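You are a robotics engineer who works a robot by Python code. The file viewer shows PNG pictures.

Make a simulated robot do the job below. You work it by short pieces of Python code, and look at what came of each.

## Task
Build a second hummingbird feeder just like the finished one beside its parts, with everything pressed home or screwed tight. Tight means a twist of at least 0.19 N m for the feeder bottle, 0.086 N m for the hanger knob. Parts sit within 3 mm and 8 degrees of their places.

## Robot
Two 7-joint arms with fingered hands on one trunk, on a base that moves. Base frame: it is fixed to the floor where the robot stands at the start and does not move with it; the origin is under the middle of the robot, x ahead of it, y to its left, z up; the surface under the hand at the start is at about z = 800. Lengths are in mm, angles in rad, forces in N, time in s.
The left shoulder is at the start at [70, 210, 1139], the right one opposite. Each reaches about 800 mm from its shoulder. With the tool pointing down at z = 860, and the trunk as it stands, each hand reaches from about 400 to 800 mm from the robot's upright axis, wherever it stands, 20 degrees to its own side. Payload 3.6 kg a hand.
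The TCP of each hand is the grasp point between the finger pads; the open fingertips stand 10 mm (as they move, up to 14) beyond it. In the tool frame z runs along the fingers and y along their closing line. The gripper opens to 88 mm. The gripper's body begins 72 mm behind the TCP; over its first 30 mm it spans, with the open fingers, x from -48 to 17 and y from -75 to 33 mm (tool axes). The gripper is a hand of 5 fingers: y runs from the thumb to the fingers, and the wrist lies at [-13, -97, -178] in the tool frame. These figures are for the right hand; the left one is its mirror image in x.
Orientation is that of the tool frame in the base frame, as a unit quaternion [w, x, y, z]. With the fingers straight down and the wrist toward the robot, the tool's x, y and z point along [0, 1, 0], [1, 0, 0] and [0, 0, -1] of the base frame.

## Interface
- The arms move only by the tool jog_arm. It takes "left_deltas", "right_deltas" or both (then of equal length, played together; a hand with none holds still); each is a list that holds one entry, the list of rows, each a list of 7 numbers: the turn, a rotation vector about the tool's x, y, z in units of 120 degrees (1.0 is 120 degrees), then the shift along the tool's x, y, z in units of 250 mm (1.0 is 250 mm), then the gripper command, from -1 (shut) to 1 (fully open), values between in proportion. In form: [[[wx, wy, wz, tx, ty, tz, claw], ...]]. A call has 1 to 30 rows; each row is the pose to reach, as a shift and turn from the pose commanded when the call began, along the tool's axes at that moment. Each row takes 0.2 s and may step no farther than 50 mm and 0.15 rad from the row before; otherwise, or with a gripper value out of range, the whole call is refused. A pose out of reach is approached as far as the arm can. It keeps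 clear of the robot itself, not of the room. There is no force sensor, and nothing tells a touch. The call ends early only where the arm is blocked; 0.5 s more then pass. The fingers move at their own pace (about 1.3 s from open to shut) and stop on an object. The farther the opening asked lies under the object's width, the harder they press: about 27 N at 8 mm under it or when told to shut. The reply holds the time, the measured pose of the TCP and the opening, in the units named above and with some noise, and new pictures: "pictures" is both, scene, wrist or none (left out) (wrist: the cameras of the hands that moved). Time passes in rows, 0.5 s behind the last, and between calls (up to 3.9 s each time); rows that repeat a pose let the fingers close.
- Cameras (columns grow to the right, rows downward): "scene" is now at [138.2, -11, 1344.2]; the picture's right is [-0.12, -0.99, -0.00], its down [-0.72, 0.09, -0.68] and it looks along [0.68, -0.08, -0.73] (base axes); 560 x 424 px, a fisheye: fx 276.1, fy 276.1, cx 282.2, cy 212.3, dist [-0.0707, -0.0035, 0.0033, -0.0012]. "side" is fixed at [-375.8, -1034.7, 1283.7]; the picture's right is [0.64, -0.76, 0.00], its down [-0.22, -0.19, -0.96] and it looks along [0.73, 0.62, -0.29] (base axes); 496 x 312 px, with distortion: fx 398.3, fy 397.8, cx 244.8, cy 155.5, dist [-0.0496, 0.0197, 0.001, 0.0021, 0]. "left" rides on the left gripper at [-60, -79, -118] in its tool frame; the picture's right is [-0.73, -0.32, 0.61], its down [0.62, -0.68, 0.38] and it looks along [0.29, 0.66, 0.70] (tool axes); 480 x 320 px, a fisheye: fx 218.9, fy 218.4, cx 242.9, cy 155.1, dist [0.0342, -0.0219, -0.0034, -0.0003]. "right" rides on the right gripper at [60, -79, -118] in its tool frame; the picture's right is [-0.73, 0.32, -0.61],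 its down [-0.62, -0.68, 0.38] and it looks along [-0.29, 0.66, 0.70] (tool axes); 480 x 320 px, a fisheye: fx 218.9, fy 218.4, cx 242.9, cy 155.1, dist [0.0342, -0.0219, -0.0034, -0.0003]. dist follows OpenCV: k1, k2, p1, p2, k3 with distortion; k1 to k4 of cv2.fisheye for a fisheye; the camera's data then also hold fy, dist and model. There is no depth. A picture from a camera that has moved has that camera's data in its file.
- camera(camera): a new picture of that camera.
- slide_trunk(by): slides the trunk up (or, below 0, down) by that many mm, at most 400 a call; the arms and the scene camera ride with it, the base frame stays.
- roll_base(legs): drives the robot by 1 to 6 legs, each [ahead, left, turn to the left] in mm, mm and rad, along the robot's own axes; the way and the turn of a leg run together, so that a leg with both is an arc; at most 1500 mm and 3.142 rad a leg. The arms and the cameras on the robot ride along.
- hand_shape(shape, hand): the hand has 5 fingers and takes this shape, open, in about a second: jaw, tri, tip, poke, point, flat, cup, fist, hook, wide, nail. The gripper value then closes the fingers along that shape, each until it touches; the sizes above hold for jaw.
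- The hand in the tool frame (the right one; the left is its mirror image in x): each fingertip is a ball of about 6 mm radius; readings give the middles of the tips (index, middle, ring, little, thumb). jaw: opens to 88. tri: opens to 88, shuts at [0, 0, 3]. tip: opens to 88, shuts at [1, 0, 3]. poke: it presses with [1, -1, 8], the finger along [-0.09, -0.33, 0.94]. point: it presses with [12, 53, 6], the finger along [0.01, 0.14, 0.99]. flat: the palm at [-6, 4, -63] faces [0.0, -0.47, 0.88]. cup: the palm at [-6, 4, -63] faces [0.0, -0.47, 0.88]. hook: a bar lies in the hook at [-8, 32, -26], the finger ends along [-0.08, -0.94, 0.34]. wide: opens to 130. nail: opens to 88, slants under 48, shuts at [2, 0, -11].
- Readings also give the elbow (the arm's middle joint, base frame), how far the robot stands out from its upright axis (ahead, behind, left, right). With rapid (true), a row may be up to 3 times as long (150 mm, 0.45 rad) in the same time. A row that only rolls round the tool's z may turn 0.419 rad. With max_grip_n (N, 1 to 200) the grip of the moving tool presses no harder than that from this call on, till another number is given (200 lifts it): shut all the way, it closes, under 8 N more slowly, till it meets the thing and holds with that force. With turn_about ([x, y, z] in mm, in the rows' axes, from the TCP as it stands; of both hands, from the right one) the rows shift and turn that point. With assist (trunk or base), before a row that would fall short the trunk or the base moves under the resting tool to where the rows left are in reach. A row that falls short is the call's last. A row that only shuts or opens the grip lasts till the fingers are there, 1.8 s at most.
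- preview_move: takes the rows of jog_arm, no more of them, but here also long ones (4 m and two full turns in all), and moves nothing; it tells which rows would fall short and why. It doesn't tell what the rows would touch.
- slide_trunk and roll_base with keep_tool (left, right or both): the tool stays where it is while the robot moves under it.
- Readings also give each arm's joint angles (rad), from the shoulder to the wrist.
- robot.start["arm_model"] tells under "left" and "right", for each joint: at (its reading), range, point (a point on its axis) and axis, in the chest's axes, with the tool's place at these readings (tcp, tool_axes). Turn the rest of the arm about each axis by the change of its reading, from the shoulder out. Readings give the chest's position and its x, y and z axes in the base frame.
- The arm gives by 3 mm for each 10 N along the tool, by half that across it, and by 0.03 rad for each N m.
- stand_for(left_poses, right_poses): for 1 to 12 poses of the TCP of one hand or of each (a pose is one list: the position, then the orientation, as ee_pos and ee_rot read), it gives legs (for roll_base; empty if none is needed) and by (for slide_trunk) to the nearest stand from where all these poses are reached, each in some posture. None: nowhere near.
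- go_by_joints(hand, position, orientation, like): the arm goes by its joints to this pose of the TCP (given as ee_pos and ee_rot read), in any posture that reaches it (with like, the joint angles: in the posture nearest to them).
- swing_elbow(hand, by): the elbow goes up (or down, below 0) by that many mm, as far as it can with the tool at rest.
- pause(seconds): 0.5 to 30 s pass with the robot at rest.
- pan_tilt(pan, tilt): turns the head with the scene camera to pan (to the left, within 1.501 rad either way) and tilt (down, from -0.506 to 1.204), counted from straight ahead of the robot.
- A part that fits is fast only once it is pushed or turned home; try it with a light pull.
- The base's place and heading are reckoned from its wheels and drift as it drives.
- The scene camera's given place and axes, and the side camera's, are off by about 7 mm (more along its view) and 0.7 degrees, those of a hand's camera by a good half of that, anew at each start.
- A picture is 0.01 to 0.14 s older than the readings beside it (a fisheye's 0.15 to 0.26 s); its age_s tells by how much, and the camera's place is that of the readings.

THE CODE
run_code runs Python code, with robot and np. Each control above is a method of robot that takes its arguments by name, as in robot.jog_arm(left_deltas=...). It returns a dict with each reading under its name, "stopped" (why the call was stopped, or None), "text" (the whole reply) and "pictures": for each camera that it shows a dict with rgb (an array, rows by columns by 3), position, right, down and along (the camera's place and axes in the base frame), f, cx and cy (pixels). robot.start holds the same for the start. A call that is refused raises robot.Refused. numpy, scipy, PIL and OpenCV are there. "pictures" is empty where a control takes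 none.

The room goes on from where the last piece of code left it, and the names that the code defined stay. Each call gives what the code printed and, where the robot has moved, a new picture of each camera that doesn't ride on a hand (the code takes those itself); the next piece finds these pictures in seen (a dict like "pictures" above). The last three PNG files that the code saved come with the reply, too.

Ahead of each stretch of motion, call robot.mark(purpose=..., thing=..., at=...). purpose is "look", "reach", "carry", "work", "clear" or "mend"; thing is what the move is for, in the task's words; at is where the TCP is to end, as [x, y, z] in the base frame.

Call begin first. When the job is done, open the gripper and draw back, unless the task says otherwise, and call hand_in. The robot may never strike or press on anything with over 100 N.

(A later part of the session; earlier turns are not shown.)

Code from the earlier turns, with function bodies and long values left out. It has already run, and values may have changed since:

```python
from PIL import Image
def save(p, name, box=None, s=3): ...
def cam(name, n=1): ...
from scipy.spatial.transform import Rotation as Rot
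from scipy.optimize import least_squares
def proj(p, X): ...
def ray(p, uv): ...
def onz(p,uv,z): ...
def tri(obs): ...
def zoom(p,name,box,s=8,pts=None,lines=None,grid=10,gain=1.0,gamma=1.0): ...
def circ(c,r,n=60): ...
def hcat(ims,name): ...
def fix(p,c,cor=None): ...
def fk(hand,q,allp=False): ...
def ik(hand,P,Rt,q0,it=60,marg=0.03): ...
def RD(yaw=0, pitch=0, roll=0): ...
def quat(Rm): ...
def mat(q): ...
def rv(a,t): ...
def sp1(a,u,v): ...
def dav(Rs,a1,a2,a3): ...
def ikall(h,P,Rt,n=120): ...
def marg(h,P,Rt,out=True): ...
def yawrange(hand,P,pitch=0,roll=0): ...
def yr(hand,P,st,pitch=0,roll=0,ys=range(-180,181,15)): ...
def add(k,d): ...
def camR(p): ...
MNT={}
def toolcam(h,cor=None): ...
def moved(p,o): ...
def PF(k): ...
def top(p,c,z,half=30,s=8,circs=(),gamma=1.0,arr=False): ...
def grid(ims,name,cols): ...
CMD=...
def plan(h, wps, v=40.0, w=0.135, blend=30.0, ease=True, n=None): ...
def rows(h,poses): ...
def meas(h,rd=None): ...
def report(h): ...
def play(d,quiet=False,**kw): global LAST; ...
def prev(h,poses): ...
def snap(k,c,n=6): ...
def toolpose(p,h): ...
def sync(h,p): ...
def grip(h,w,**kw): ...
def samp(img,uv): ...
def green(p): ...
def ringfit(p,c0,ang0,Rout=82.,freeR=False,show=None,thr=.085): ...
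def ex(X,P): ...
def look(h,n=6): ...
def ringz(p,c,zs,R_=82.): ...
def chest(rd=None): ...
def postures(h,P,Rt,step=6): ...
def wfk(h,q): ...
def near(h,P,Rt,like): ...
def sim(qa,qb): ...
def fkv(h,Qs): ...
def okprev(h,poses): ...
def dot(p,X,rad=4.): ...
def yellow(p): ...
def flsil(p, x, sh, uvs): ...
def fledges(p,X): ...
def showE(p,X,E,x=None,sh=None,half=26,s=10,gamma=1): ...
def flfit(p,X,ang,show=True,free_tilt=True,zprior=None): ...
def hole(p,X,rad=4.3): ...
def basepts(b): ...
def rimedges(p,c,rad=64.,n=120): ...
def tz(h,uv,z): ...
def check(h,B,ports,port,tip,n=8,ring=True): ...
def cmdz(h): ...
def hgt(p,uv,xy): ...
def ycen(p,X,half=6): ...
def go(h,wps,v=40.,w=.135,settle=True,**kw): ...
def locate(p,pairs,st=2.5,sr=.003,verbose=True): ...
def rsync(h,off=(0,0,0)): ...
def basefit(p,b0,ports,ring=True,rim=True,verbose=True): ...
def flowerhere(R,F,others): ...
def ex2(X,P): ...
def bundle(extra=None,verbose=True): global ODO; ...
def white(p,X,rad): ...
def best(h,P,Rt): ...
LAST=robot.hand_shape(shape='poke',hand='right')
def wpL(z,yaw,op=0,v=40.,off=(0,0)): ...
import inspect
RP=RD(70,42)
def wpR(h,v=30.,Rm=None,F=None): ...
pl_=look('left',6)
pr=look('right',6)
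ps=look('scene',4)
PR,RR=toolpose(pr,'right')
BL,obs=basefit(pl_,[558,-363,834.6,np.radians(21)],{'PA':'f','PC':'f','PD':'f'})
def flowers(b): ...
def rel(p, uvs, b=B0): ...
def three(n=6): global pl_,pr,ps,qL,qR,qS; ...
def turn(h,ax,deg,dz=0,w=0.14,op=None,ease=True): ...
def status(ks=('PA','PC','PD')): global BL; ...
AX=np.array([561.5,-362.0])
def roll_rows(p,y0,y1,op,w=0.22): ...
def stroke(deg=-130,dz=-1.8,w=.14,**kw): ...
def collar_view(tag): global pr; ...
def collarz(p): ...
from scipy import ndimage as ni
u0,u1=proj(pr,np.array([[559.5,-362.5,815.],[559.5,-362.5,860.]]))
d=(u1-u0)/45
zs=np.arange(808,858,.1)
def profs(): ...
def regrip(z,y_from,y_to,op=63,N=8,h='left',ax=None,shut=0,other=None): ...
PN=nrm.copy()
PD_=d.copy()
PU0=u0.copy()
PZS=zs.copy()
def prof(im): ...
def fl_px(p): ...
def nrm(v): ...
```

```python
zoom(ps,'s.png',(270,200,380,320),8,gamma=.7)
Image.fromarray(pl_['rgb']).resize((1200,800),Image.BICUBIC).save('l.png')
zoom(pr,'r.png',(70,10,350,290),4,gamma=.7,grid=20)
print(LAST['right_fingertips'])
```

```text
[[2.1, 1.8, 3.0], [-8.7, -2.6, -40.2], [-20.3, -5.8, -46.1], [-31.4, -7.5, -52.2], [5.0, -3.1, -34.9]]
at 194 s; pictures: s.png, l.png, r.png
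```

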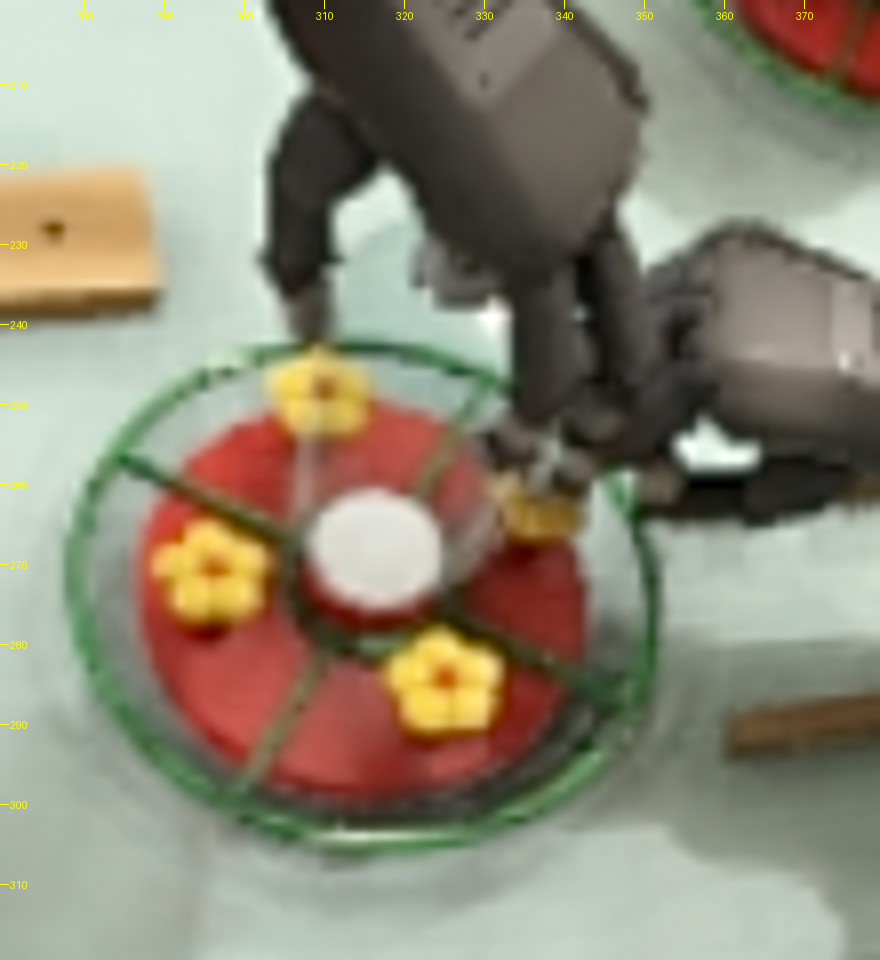

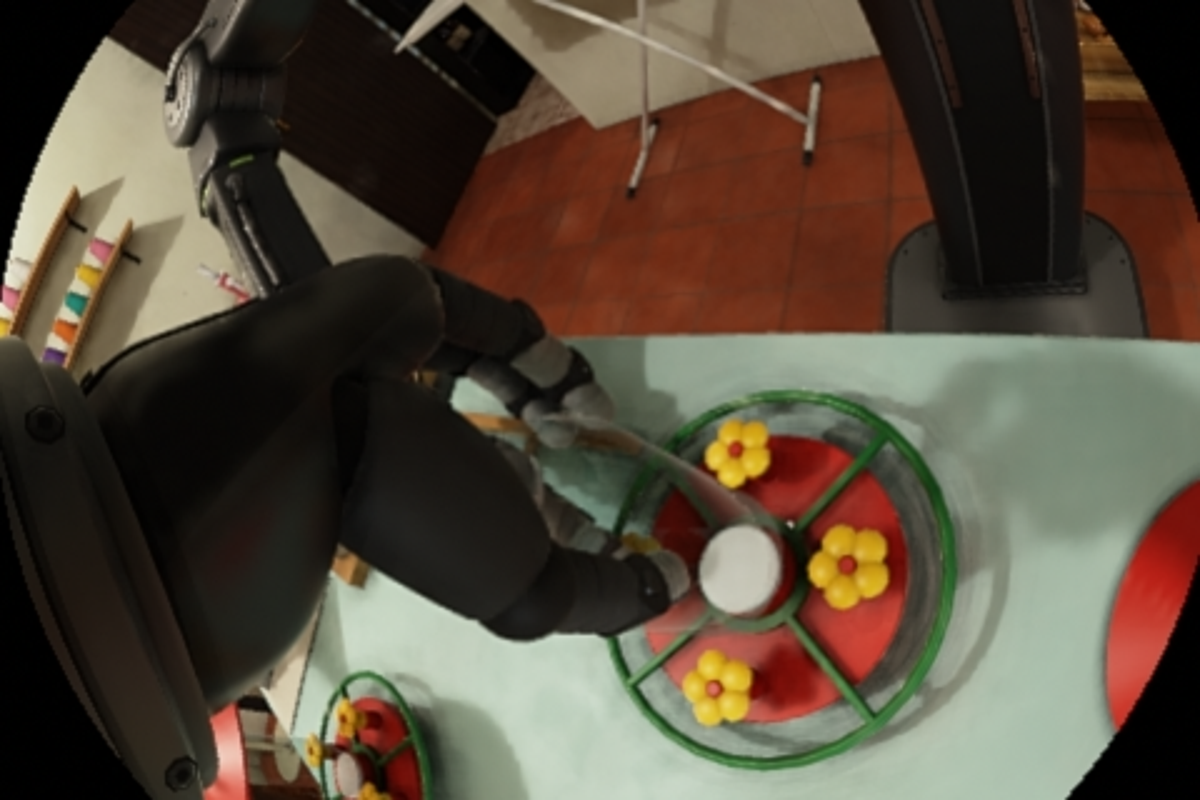

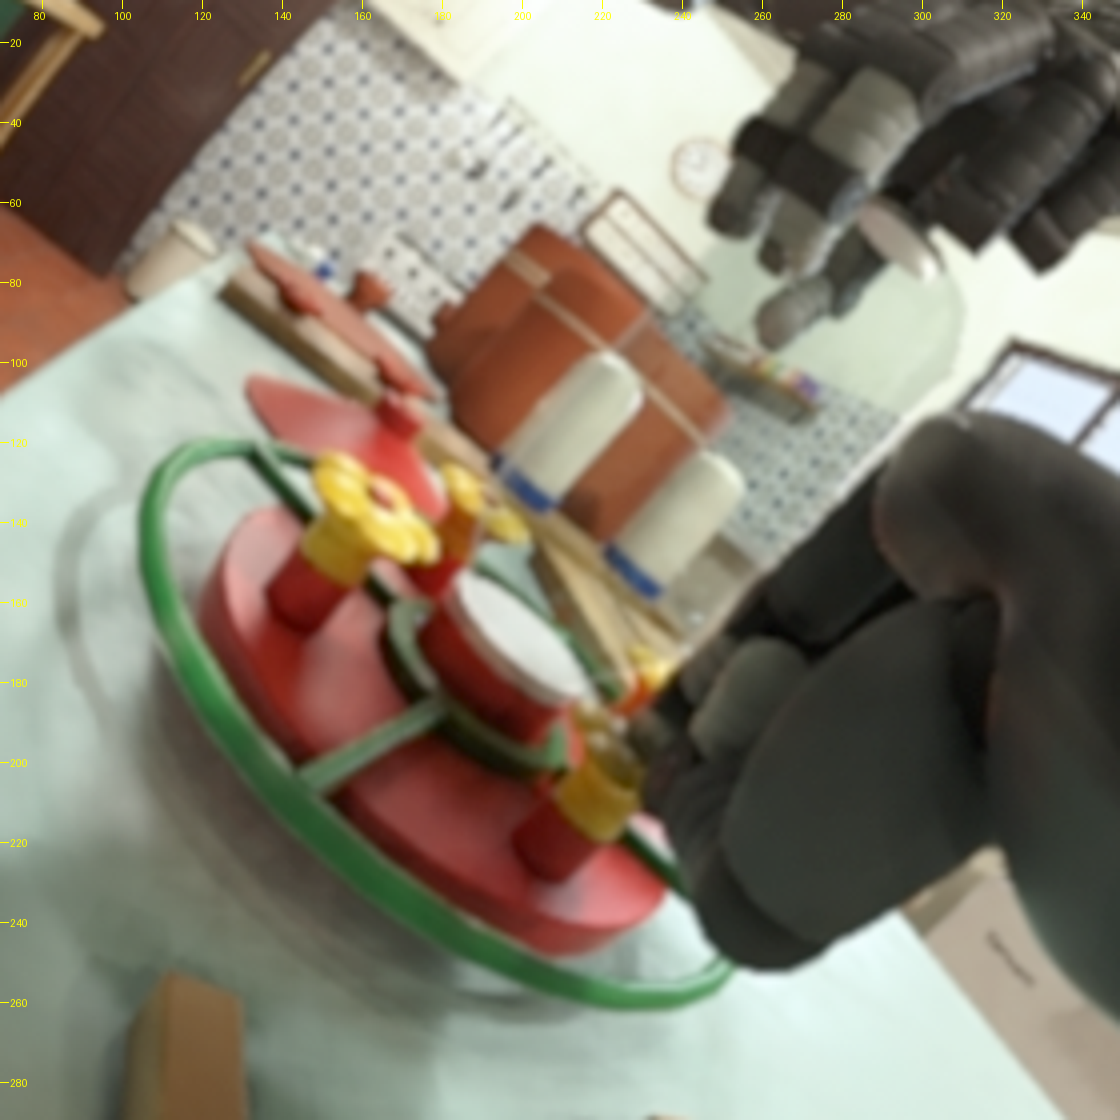

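```python
def fpose(obs,x0):
    L={'PA':[48.1,0,16.3],'PB':[0,-48.1,16.3],'PC':[-48.1,0,16.3],'PD':[0,48.1,16.3],'col':[0,0,6.],'top':[0,0,122.]}
    def W(x,k): return x[:3]+Rot.from_rotvec([x[3],x[4],0]).apply(Rot.from_euler('z',x[5]).apply(L[k]))
    def f(x): return np.concatenate([(proj(p,W(x,k))[0]-uv)*wt for p,k,uv,wt in obs])
    s=least_squares(f,x0,x_scale=[1,1,1,.02,.02,.02],loss='soft_l1')
    print('pos',s.x[:3].round(1),'tilt deg',np.degrees(s.x[3:5]).round(1),'ang',np.degrees(s.x[5]).round(1),'res',s.fun.round(1))
    return s.x,{k:W(s.x,k) for k in L}
qS=dict(ps); qS['position']=ps['position']+np.array([-2.4,-.9,.5])
qR=dict(pr); qR['position']=pr['position']+np.array([-1,-.5,-.3])
obsl=[(pl_,'PC',(294.1,179.6),1),(pl_,'PD',(338.5,225.6),1),(pl_,'PA',(285.2,275.2),1),(pl_,'col',(295.3,227.5),1),
 (qS,'PA',(310,248),1),(qS,'PD',(296.2,270.3),1),(qS,'PC',(325.3,284),1),(qS,'col',(316.4,268),1),(qR,'PC',(164,132.5),.7),(qR,'col',(199.5,168),.7),(qR,'top',(293.5,69.5),.7)]
xf,Wp=fpose(obsl,np.array([568,-358,838,0,0,.1]))
for k,v in Wp.items(): print(k,v.round(1))
PL,RL=toolpose(pl_,'left'); 
axd=nrm(Wp['top']-Wp['col']); g=Wp['col']+axd*(PL[2]-3-Wp['col'][2])/axd[2]; print('bottle axis at grip',g.round(1),'in tool',(RL.T@(g-PL)).round(1))
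print([ (PL+RL@np.array(t)).round(1) for t in LAST['left_fingertips']])
PR,RR=toolpose(qR,'right'); print('ball',PR+RR@np.array(LAST['right_fingertips'][0]))
```

```text
pos [ 569.5 -361.   837.1] tilt deg [ 4.6 -1.3] ang 7.1 res [ 0.  -0.3 -0.4 -1.1 -0.3 -0.6  0.1 -0.5 -0.1 -0.7 -0.8 -1.  -1.2  0.1
 -0.5 -0.4  0.6  0.7  0.7 -0.1 -1.4  2. ]
PA [ 616.9 -356.5  854.8]
PB [ 575.1 -409.9  849.6]
PC [ 521.4 -368.2  851.8]
PD [ 563.2 -314.7  857. ]
col [ 569.4 -361.5  843. ]
top [ 566.8 -370.7  958.6]
bottle axis at grip [ 567.3 -369.   936.8] in tool [12.1 -0.1  2.9]
[array([ 535.1, -370.7,  936.8]), array([ 541.7, -383.4,  936.3]), array([ 576.4, -373.5,  994.8]), array([ 582.6, -379.9,  999.7]), array([ 578.8, -338. ,  938.1])]
Traceback (most recent call last):
  File "code107", line 17, in <module>
    PR,RR=toolpose(qR,'right'); print('ball',PR+RR@np.array(LAST['right_fingertips'][0]))
          ~~~~~~~~^^^^^^^^^^^^
  File "code20", line 3, in toolpose
    t=toolcam(h); Rt=camR(p)@camR(t).T; return p['position']-Rt@t['position'],Rt
  File "code14", line 21, in toolcam
    p=dict(R0 if h=='right' else L0); p['position']=MNT[h][1]; p['right'],p['down'],p['along']=MNT[h][0].T
ValueError: dictionary update sequence element #0 has length 3; 2 is required
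at 194 s; pictures: none, as the robot has not moved
```

```python
_CAM0={'right':dict(pr),'left':dict(pl_)}
def toolcam(h):
    p=dict(_CAM0[h]); p['position']=MNT[h][1]; p['right'],p['down'],p['along']=MNT[h][0].T
    return p
PR,RR=toolpose(qR,'right'); print('ball',PR+RR@np.array(LAST['right_fingertips'][0]))
def _f():
    global AX
    pa,Ra,_=CMD['left']
    AX=np.array([570.3+1.8,-358.3-0.5])
    pl=[(pa+np.array([4.5,7.5,0])*t,Ra,0) for t in (.2,.5,.8,1)]
    pb=pl[-1][0]; pc=np.r_[AX,937.]
    pl+=[(pb+(pc-pb)*t,Ra,o) for t,o in ((.1,48),(.35,54),(.7,62),(1,68),(1,68))]
    pl+=roll_rows(pc,-140,-10,68)
    assert okprev('left',pl)
    robot.mark(purpose='mend',thing='feeder bottle',at=[float(v) for v in pc])
    play({'left':pl[:9]}); report('right')
    return pl[9:]
rest=_f()
three(4)
zoom(ps,'s.png',(270,200,380,320),8,gamma=.7)
Image.fromarray(pl_['rgb']).resize((1200,800),Image.BICUBIC).save('l.png')
zoom(pr,'r.png',(70,10,350,290),4,gamma=.7,grid=20)
```

```text
ball [ 575.82390164 -412.15295024  857.80969411]
left t 197.0 pos [ 570.7 -358.4  936.6] err [-1.4  0.4 -0.4] roterr [0.004 0.005 0.002] w 68.3 q [1.6, 0.005, -1.696, 1.204, 2.279, -1.295, -1.374] stopped None
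right t 197.0 pos [ 578.  -412.   851.9] err [-0.8 -2.6  3. ] roterr [ 0.005 -0.002 -0.007] w 0.0 q [1.365, 1.241, -2.07, 1.829, 0.361, 0.651, 0.702] stopped None
at 197 s; pictures: scene, side, s.png, l.png, r.png
```

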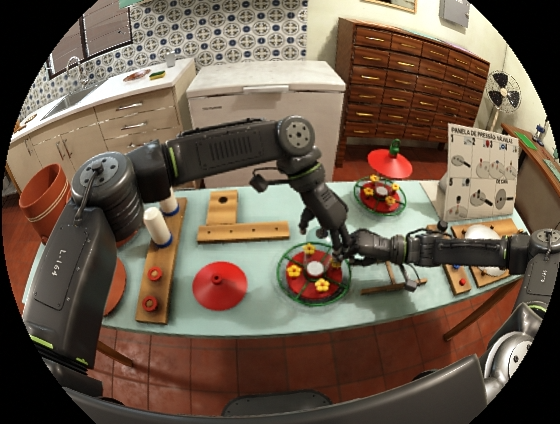

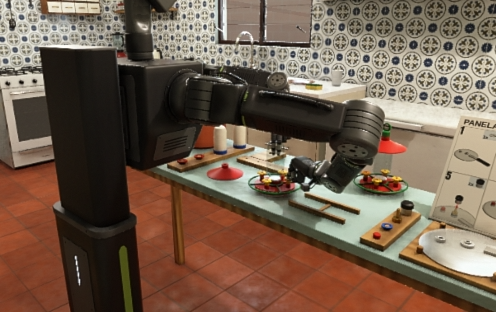

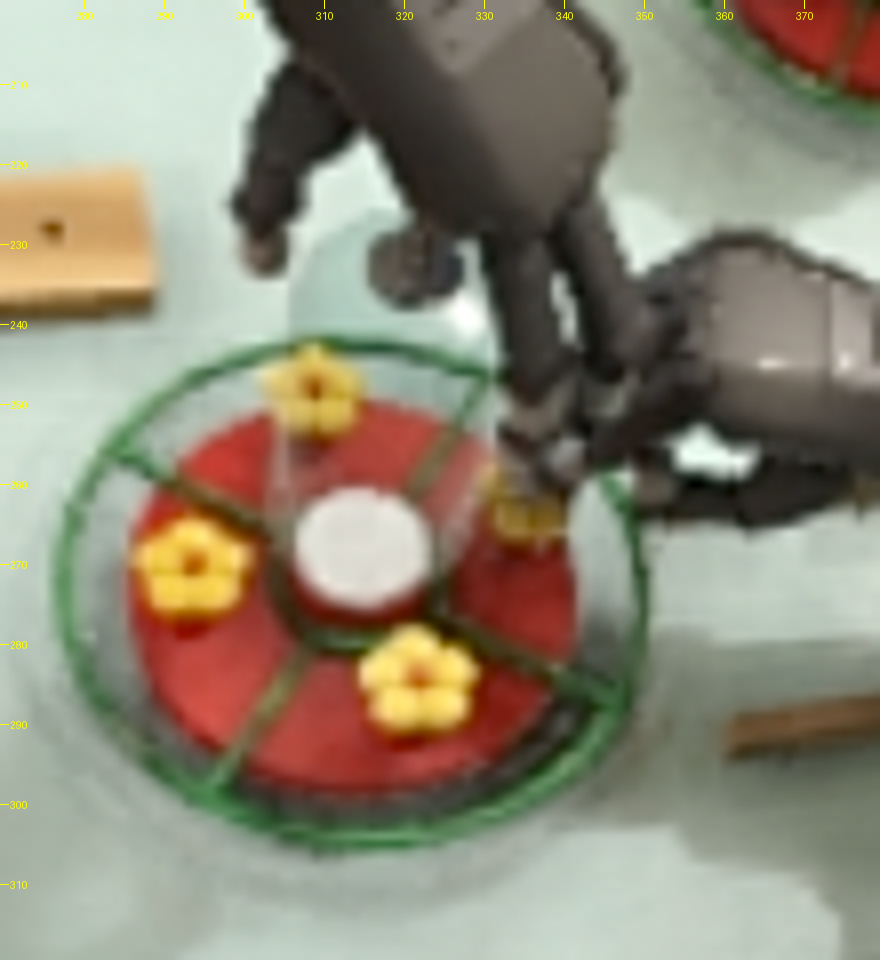

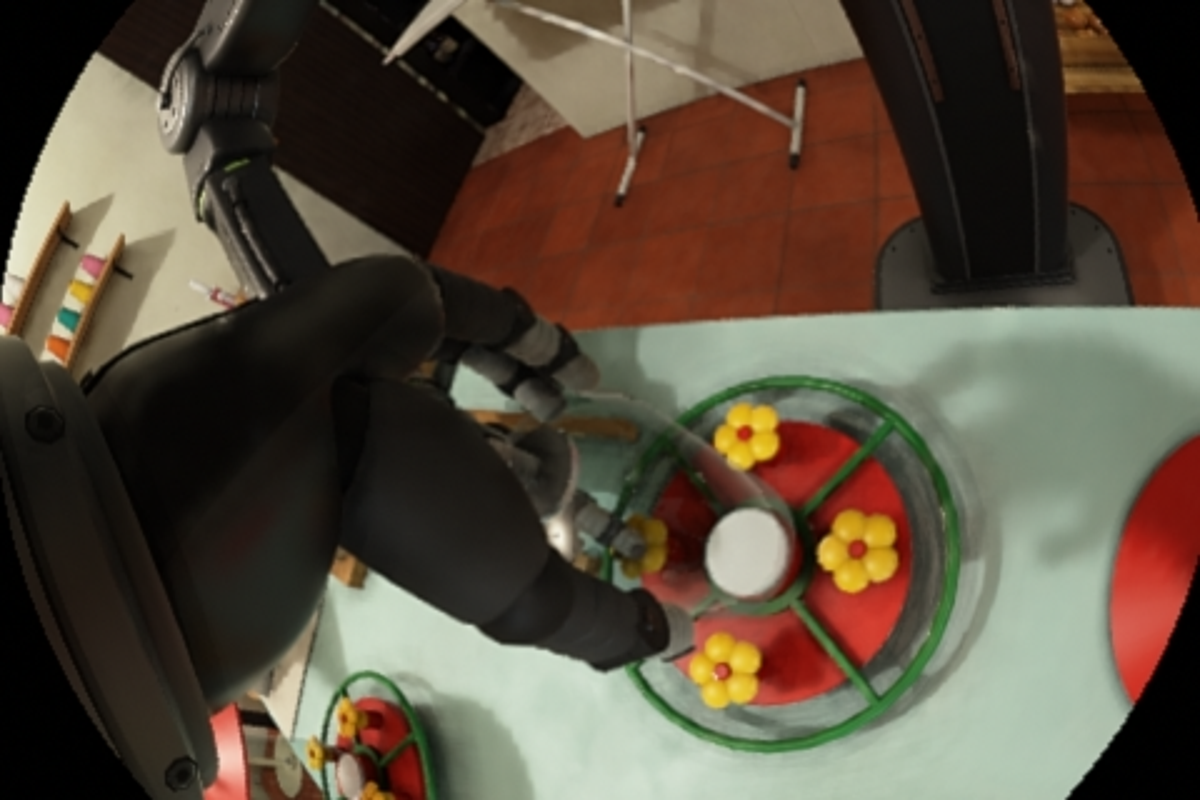

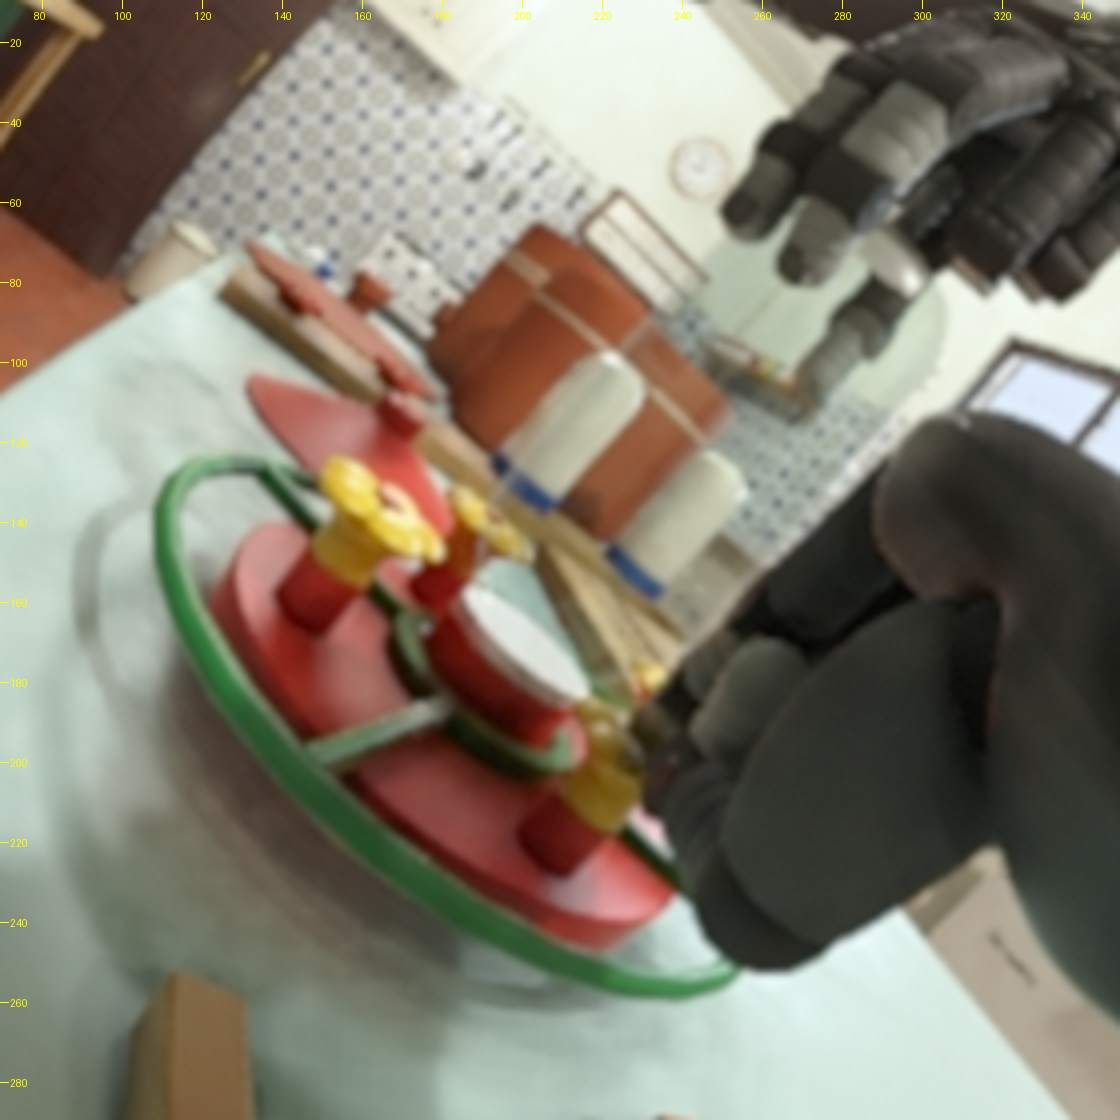

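```python
def toolcam(h,cor=None):
    p=dict(_CAM0[h]); p['position']=MNT[h][1]; p['right'],p['down'],p['along']=MNT[h][0].T
    return fix(p,h,cor)
B0=np.array([571,-356.5,834.6,np.radians(5)])
PL,RL=status()
print(BL)
F=flowers(BL)
qS=dict(ps); qS['position']=ps['position']+np.array([-2.4,-.9,.5])
basefit(qS,B0,{k:'f' for k in ('PA','PC','PD')})
zoom(pl_,'l.png',(235,145,395,305),6,pts=np.array(list(F.values())))
PR,RR=toolpose(pr,'right'); print('ball',PR+RR@np.array(LAST['right_fingertips'][0]),F['PB'],cmdz('right'))
```

```text
ring c [ 572.4 -360.7  820. ] tilt [-0.1  0.8] ang 49.5 R 82.9 n 96 rms 0.26
base [ 572.5 -359.1  832.3] ang 5.9 sd [0.14 0.18 0.4 ] rim n 35 cost 11.2 res [-0.1 -0.2  0.  -0.1 -0.  -0.7]
TCP cam [ 569.7 -358.2  937. ] axis in tool [ 2.5 -1.6 -0. ] collar px [298.1 220.7] 17.07 h over port [ -259.36905362 -1191.43516095     6.23400798]
[ 5.72493395e+02 -3.59081966e+02  8.32274162e+02  1.02199124e-01]
ring c [ 577.3 -362.7  814. ] tilt [-0.3  0. ] ang 49.4 R 82.9 n 82 rms 0.28
base [ 571.7 -358.7  832.9] ang 6.1 sd [1.01 0.38 1.38] rim n 43 cost 21.7 res [-0.8 -0.1 -0.5 -0.3 -0.7  0. ]
ball [ 578.36877558 -404.99633843  853.72619607] [ 577.4006205  -406.93099091  848.57416176] [ 0.5  1.3 -4.5]
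at 197 s; pictures: scene, side, l.png
```

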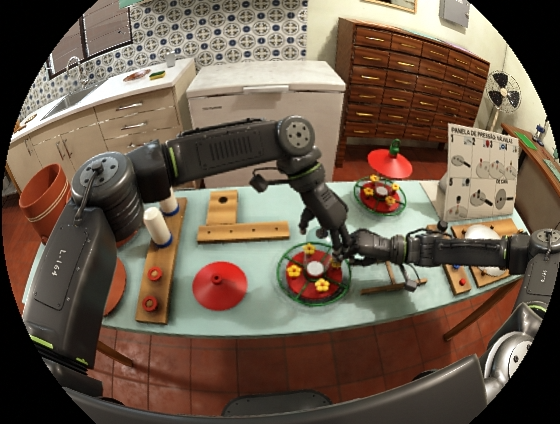

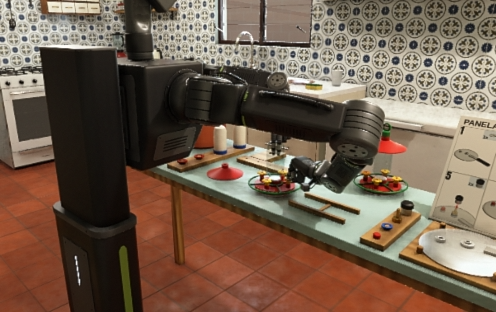

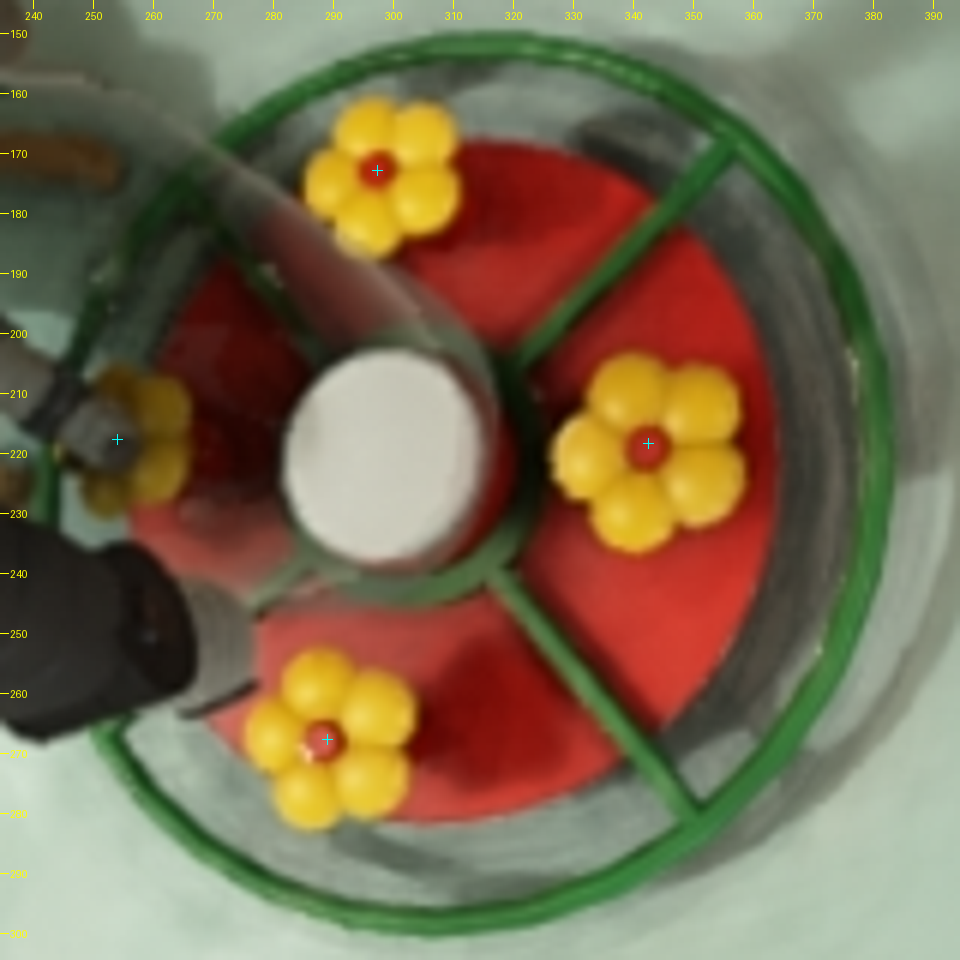

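```python
def _f():
    global AX
    AX=np.array([573.8,-359.0]); pc=np.r_[AX,936.]
    pl=[(pc,RD(-137),68)]+roll_rows(pc,-137,-10,68)+[(pc,RD(-10),68),(pc,RD(-10),0)]
    assert okprev('left',pl)
    robot.mark(purpose='work',thing='feeder bottle',at=[float(v) for v in pc])
    play({'left':pl},max_grip_n=18); report('right'); print(LAST['left_fingertips'])
_f()
three(6); B0=np.array([572.3,-358.9,834.6,np.radians(6)]); PL,RL=status(); 
T0=dict(l=pl_,r=pr,s=ps,rd=LAST)
zoom(pr,'r.png',(70,10,350,290),4,gamma=.7,grid=20)
```

```text
left t 201.6 pos [ 573.2 -358.6  935.6] err [-0.6  0.4 -0.4] roterr [-0.003  0.    -0.007] w 47.6 q [1.908, -0.044, -1.929, 1.84, 1.131, -1.234, 1.855] stopped None
right t 201.6 pos [ 576.3 -411.5  852.8] err [-2.5 -2.1  3.9] roterr [ 0.009 -0.002 -0.002] w 0.0 q [1.367, 1.239, -2.07, 1.831, 0.361, 0.651, 0.703] stopped None
[[-7.9, 30.2, 2.9], [7.6, 29.1, 2.8], [20.6, -5.5, -48.7], [29.5, -5.6, -54.5], [-1.0, -30.9, 3.2]]
ring c [ 574.2 -358.3  821.8] tilt [ 0.1 -0.1] ang 49.5 R 82.9 n 102 rms 0.31
base [ 573.7 -357.9  833.2] ang 5.8 sd [0.24 0.19 0.4 ] rim n 45 cost 10.9 res [-0.1  0.3 -0.1 -0.3 -0.1 -0.4]
TCP cam [ 573.7 -357.6  936.5] axis in tool [-0.3  0.1  0. ] collar px [299.5 217.2] 17.25 h over port [ -259.58246716 -1191.07130079     5.60380731]
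at 202 s; pictures: scene, side, r.png
```

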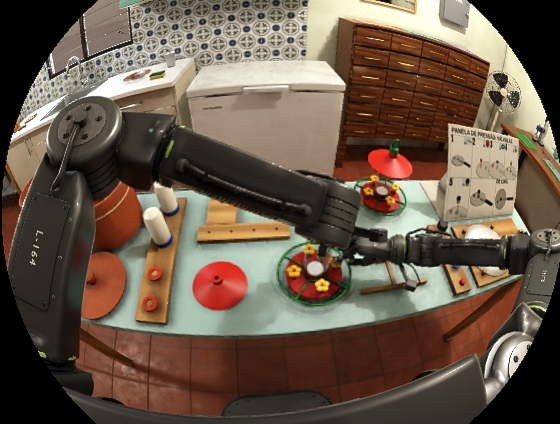

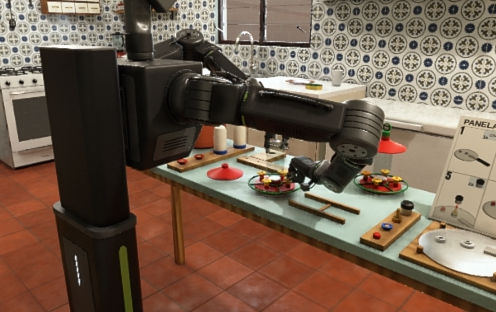

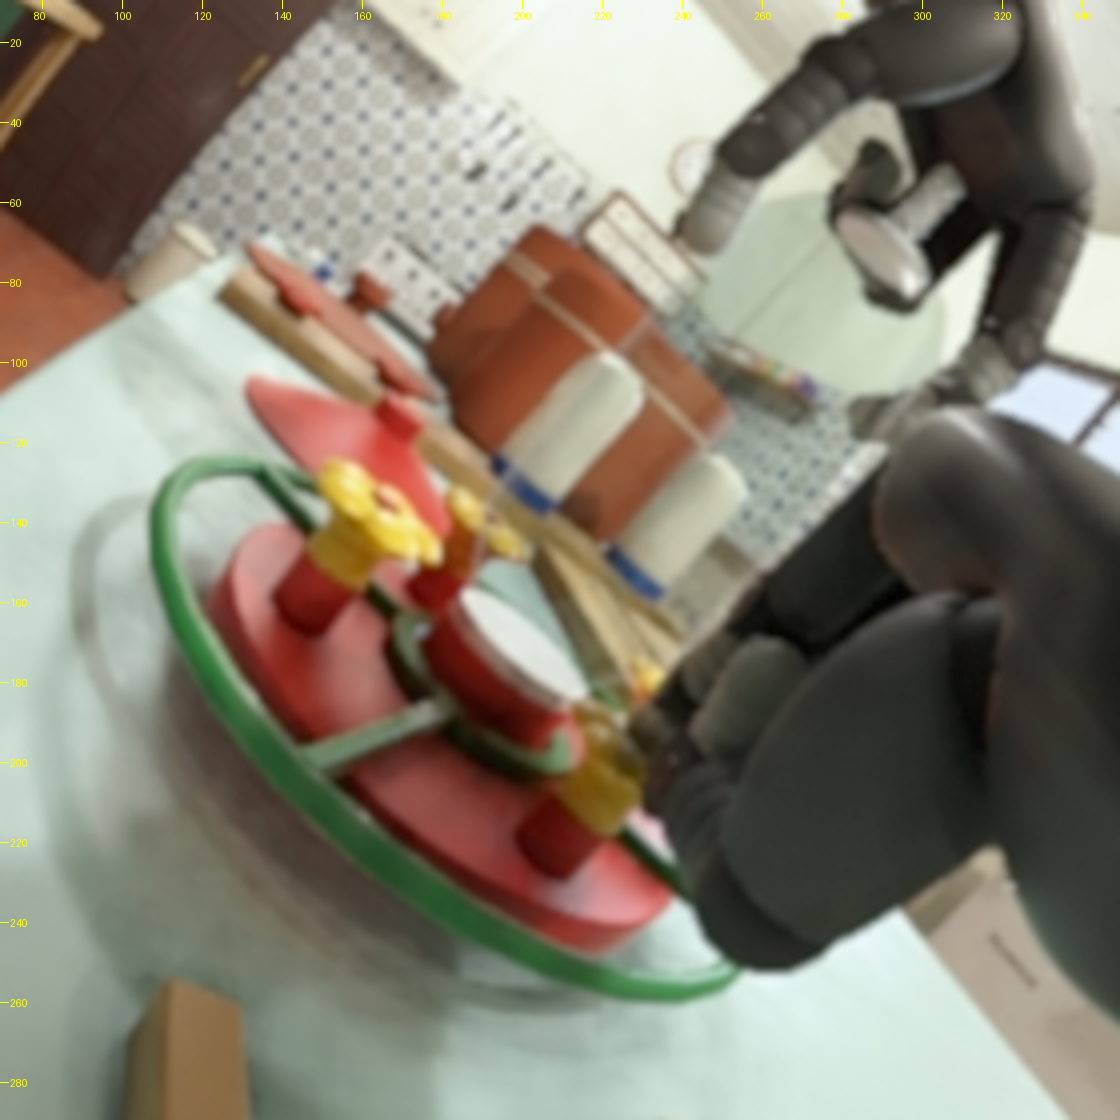

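```python
def _f():
    pa=CMD['left'][0].copy(); pb=pa+[0,0,-5]
    pl=[(pa+[0,0,-2.5],RD(-10),0),(pb,RD(-10.5),0)]+[(pb,RD(y),0) for y in (-13,-17,-21,-25,-28.5,-31,-32)]
    assert okprev('left',pl)
    robot.mark(purpose='work',thing='feeder bottle',at=[float(v) for v in pb])
    play({'left':pl}); report('right'); print(LAST['left_fingertips'],LAST['right_fingertips'][0])
_f()
three(6); 
T1=dict(l=pl_,r=pr,s=ps,rd=LAST)
zoom(pr,'r.png',(70,10,350,290),4,gamma=.7,grid=20)
zoom(pl_,'l.png',(195,135,395,305),5)
PL,RL=status(); print(cmdz('left'),cmdz('right'))
```

```text
left t 204.0 pos [ 574.8 -358.   935.4] err [1.  1.  4.4] roterr [-0.002 -0.008  0.021] w 45.6 q [1.84, 0.077, -1.901, 1.883, 1.035, -1.052, 1.504] stopped None
right t 204.0 pos [ 575.3 -411.4  854.1] err [-3.5 -2.   5.2] roterr [ 0.008 -0.002 -0.002] w 0.0 q [1.367, 1.243, -2.072, 1.831, 0.36, 0.654, 0.705] stopped None
[[-5.5, 32.6, 2.9], [8.9, 28.8, 3.4], [20.8, -4.1, -54.7], [31.3, -3.9, -59.3], [-4.2, -28.8, 3.4]] [1.8, 0.7, 3.3]
ring c [ 575.6 -361.9  822.7] tilt [ 0.2 -0.7] ang 41.7 R 82.9 n 95 rms 0.34
base [ 574.9 -361.1  834.5] ang -2.4 sd [0.34 0.16 0.43] rim n 40 cost 29.9 res [ -0.    0.3  -0.8   0.1 -14.5 -11.3]
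TCP cam [ 574.4 -358.3  936. ] axis in tool [-2.2  1.8  0. ] collar px [300.7 214.5] 17.31 h over port [ -259.57671611 -1195.80627356     5.29096365]
[-1.7 -0.7 -4.3] [ 2.9  0.8 -6.5]
at 204 s; pictures: scene, side, r.png, l.png
```

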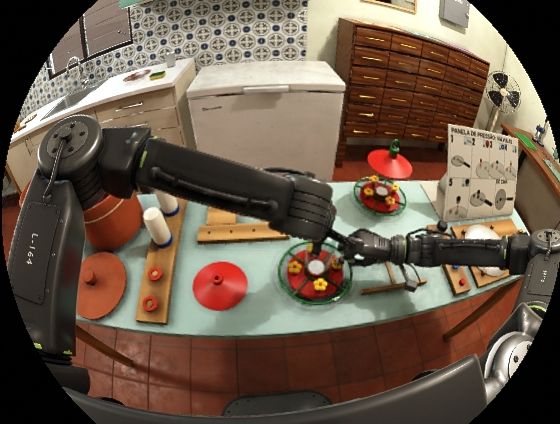

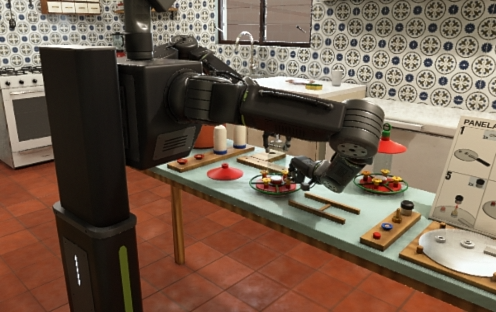

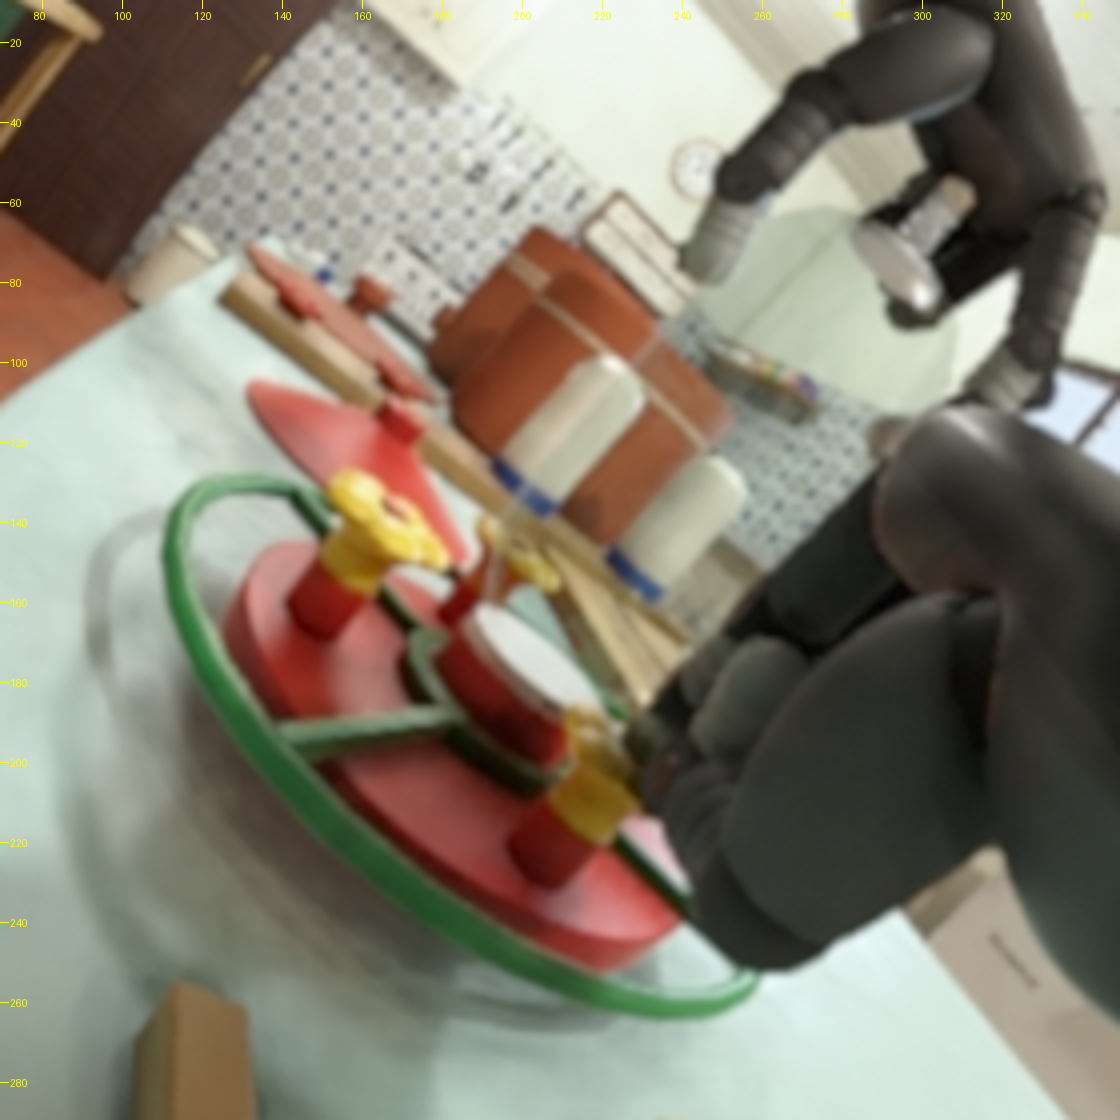

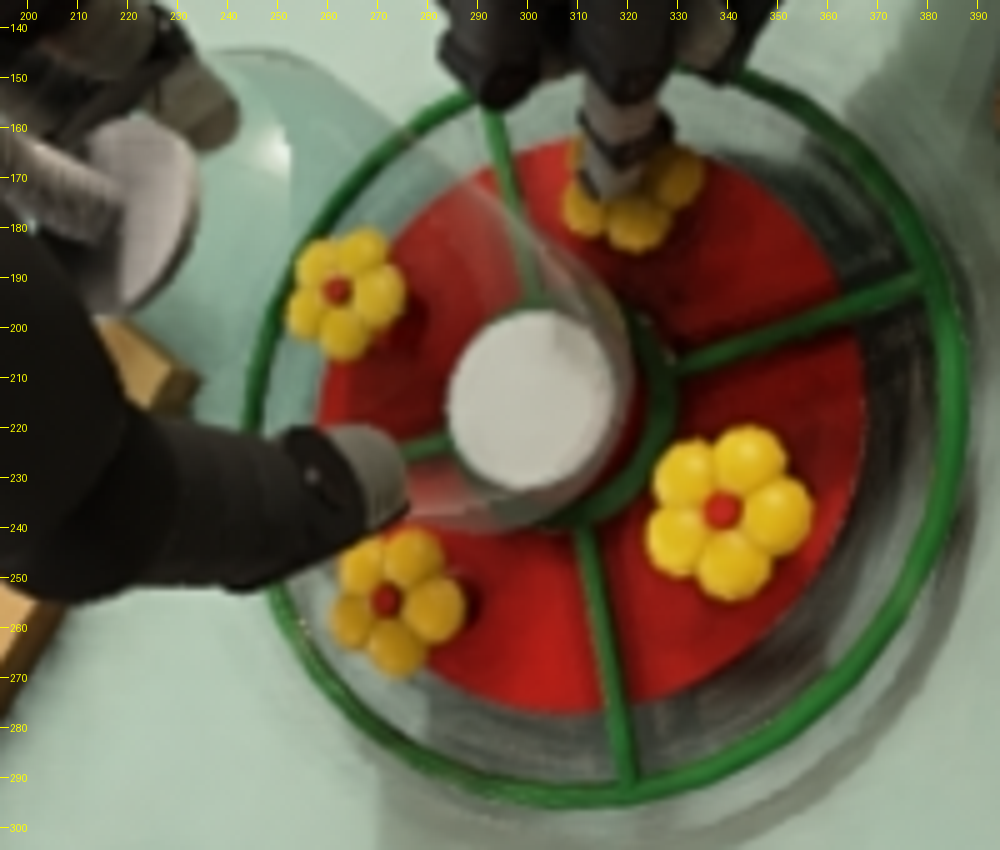

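```python
ROOF=np.array([576.3,-143.6,837.6])
def _f():
    pa=CMD['left'][0].copy(); ra=CMD['right'][0].copy()
    pb=pa+[1,0,4.5]
    pl0=[(pb,RD(-31),0),(pb,RD(-31),68)]
    keep=list(CMD['left']); CMD['left']=[pb,RD(-31),68]
    pl1=plan('left',[(pb+[0,0,62],RD(-29),68,22),(pb+[0,40,78],RD(-27),60,35),(ROOF+[1.5,-25,120],RD(-22),46,42),(ROOF+[1.5,0,70],RD(-20),42,30),(ROOF+[1.5,0,24],RD(-20),42,18)])
    a,b=pl1[-2],pl1[-1]; pl1=pl1[:-1]+[(b[0]+.08*(a[0]-b[0]),b[1],b[2]),b]
    CMD['left']=keep
    pl=pl0+pl1
    prr=[(ra+np.array([-2.5,-0.5,3.0])*t,RP,88) for t in (.6,1)]
    print([p[0].round() for p in pl])
    assert okprev('left',pl)
    robot.mark(purpose='clear',thing='feeder bottle',at=[float(v) for v in pb])
    play({'left':pl0,'right':prr})
    robot.mark(purpose='reach',thing='roof',at=[float(v) for v in pl[-1][0]])
    play({'left':pl1}); report('right')
_f()
three(6)
Image.fromarray(pl_['rgb']).resize((1200,800),Image.BICUBIC).save('l.png')
zoom(pr,'r.png',(70,10,350,290),4,gamma=.7,grid=20)
zoom(ps,'s.png',(260,200,380,320),8,gamma=.8)
```

```text
[array([ 575., -359.,  936.]), array([ 575., -359.,  936.]), array([ 575., -359.,  946.]), array([ 575., -359.,  967.]), array([ 575., -359.,  987.]), array([ 575., -343., 1004.]), array([ 575., -311., 1009.]), array([ 576., -274.,  997.]), array([ 576., -237.,  983.]), array([ 577., -199.,  969.]), array([ 578., -168.,  952.]), array([ 578., -154.,  928.]), array([ 578., -144.,  905.]), array([ 578., -144.,  887.]), array([ 578., -144.,  870.]), array([ 578., -144.,  862.]), array([ 578., -144.,  862.])]
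left t 205.2 pos [ 571.8 -357.8  935.1] err [-3.   1.2 -0.4] roterr [ 0.     0.    -0.001] w 58.5 q [1.841, 0.08, -1.895, 1.888, 1.047, -1.052, 1.497] stopped None
right t 205.2 pos [ 573.7 -412.   853.7] err [-2.6 -2.1  1.8] roterr [ 0.005  0.    -0.002] w 0.0 q [1.368, 1.251, -2.073, 1.843, 0.354, 0.648, 0.705] stopped None
left t 208.7 pos [ 576.4 -143.3  861.7] err [-1.4  0.3  0.1] roterr [-0.    -0.003 -0.004] w 41.7 q [1.698, 0.733, -2.101, 2.272, 0.632, -1.04, 1.539] stopped None
right t 208.7 pos [ 575.5 -410.5  853.8] err [-0.8 -0.6  1.9] roterr [ 0.005  0.    -0.002] w 0.0 q [1.361, 1.244, -2.072, 1.836, 0.36, 0.649, 0.698] stopped None
at 209 s; pictures: scene, side, l.png, r.png, s.png
```

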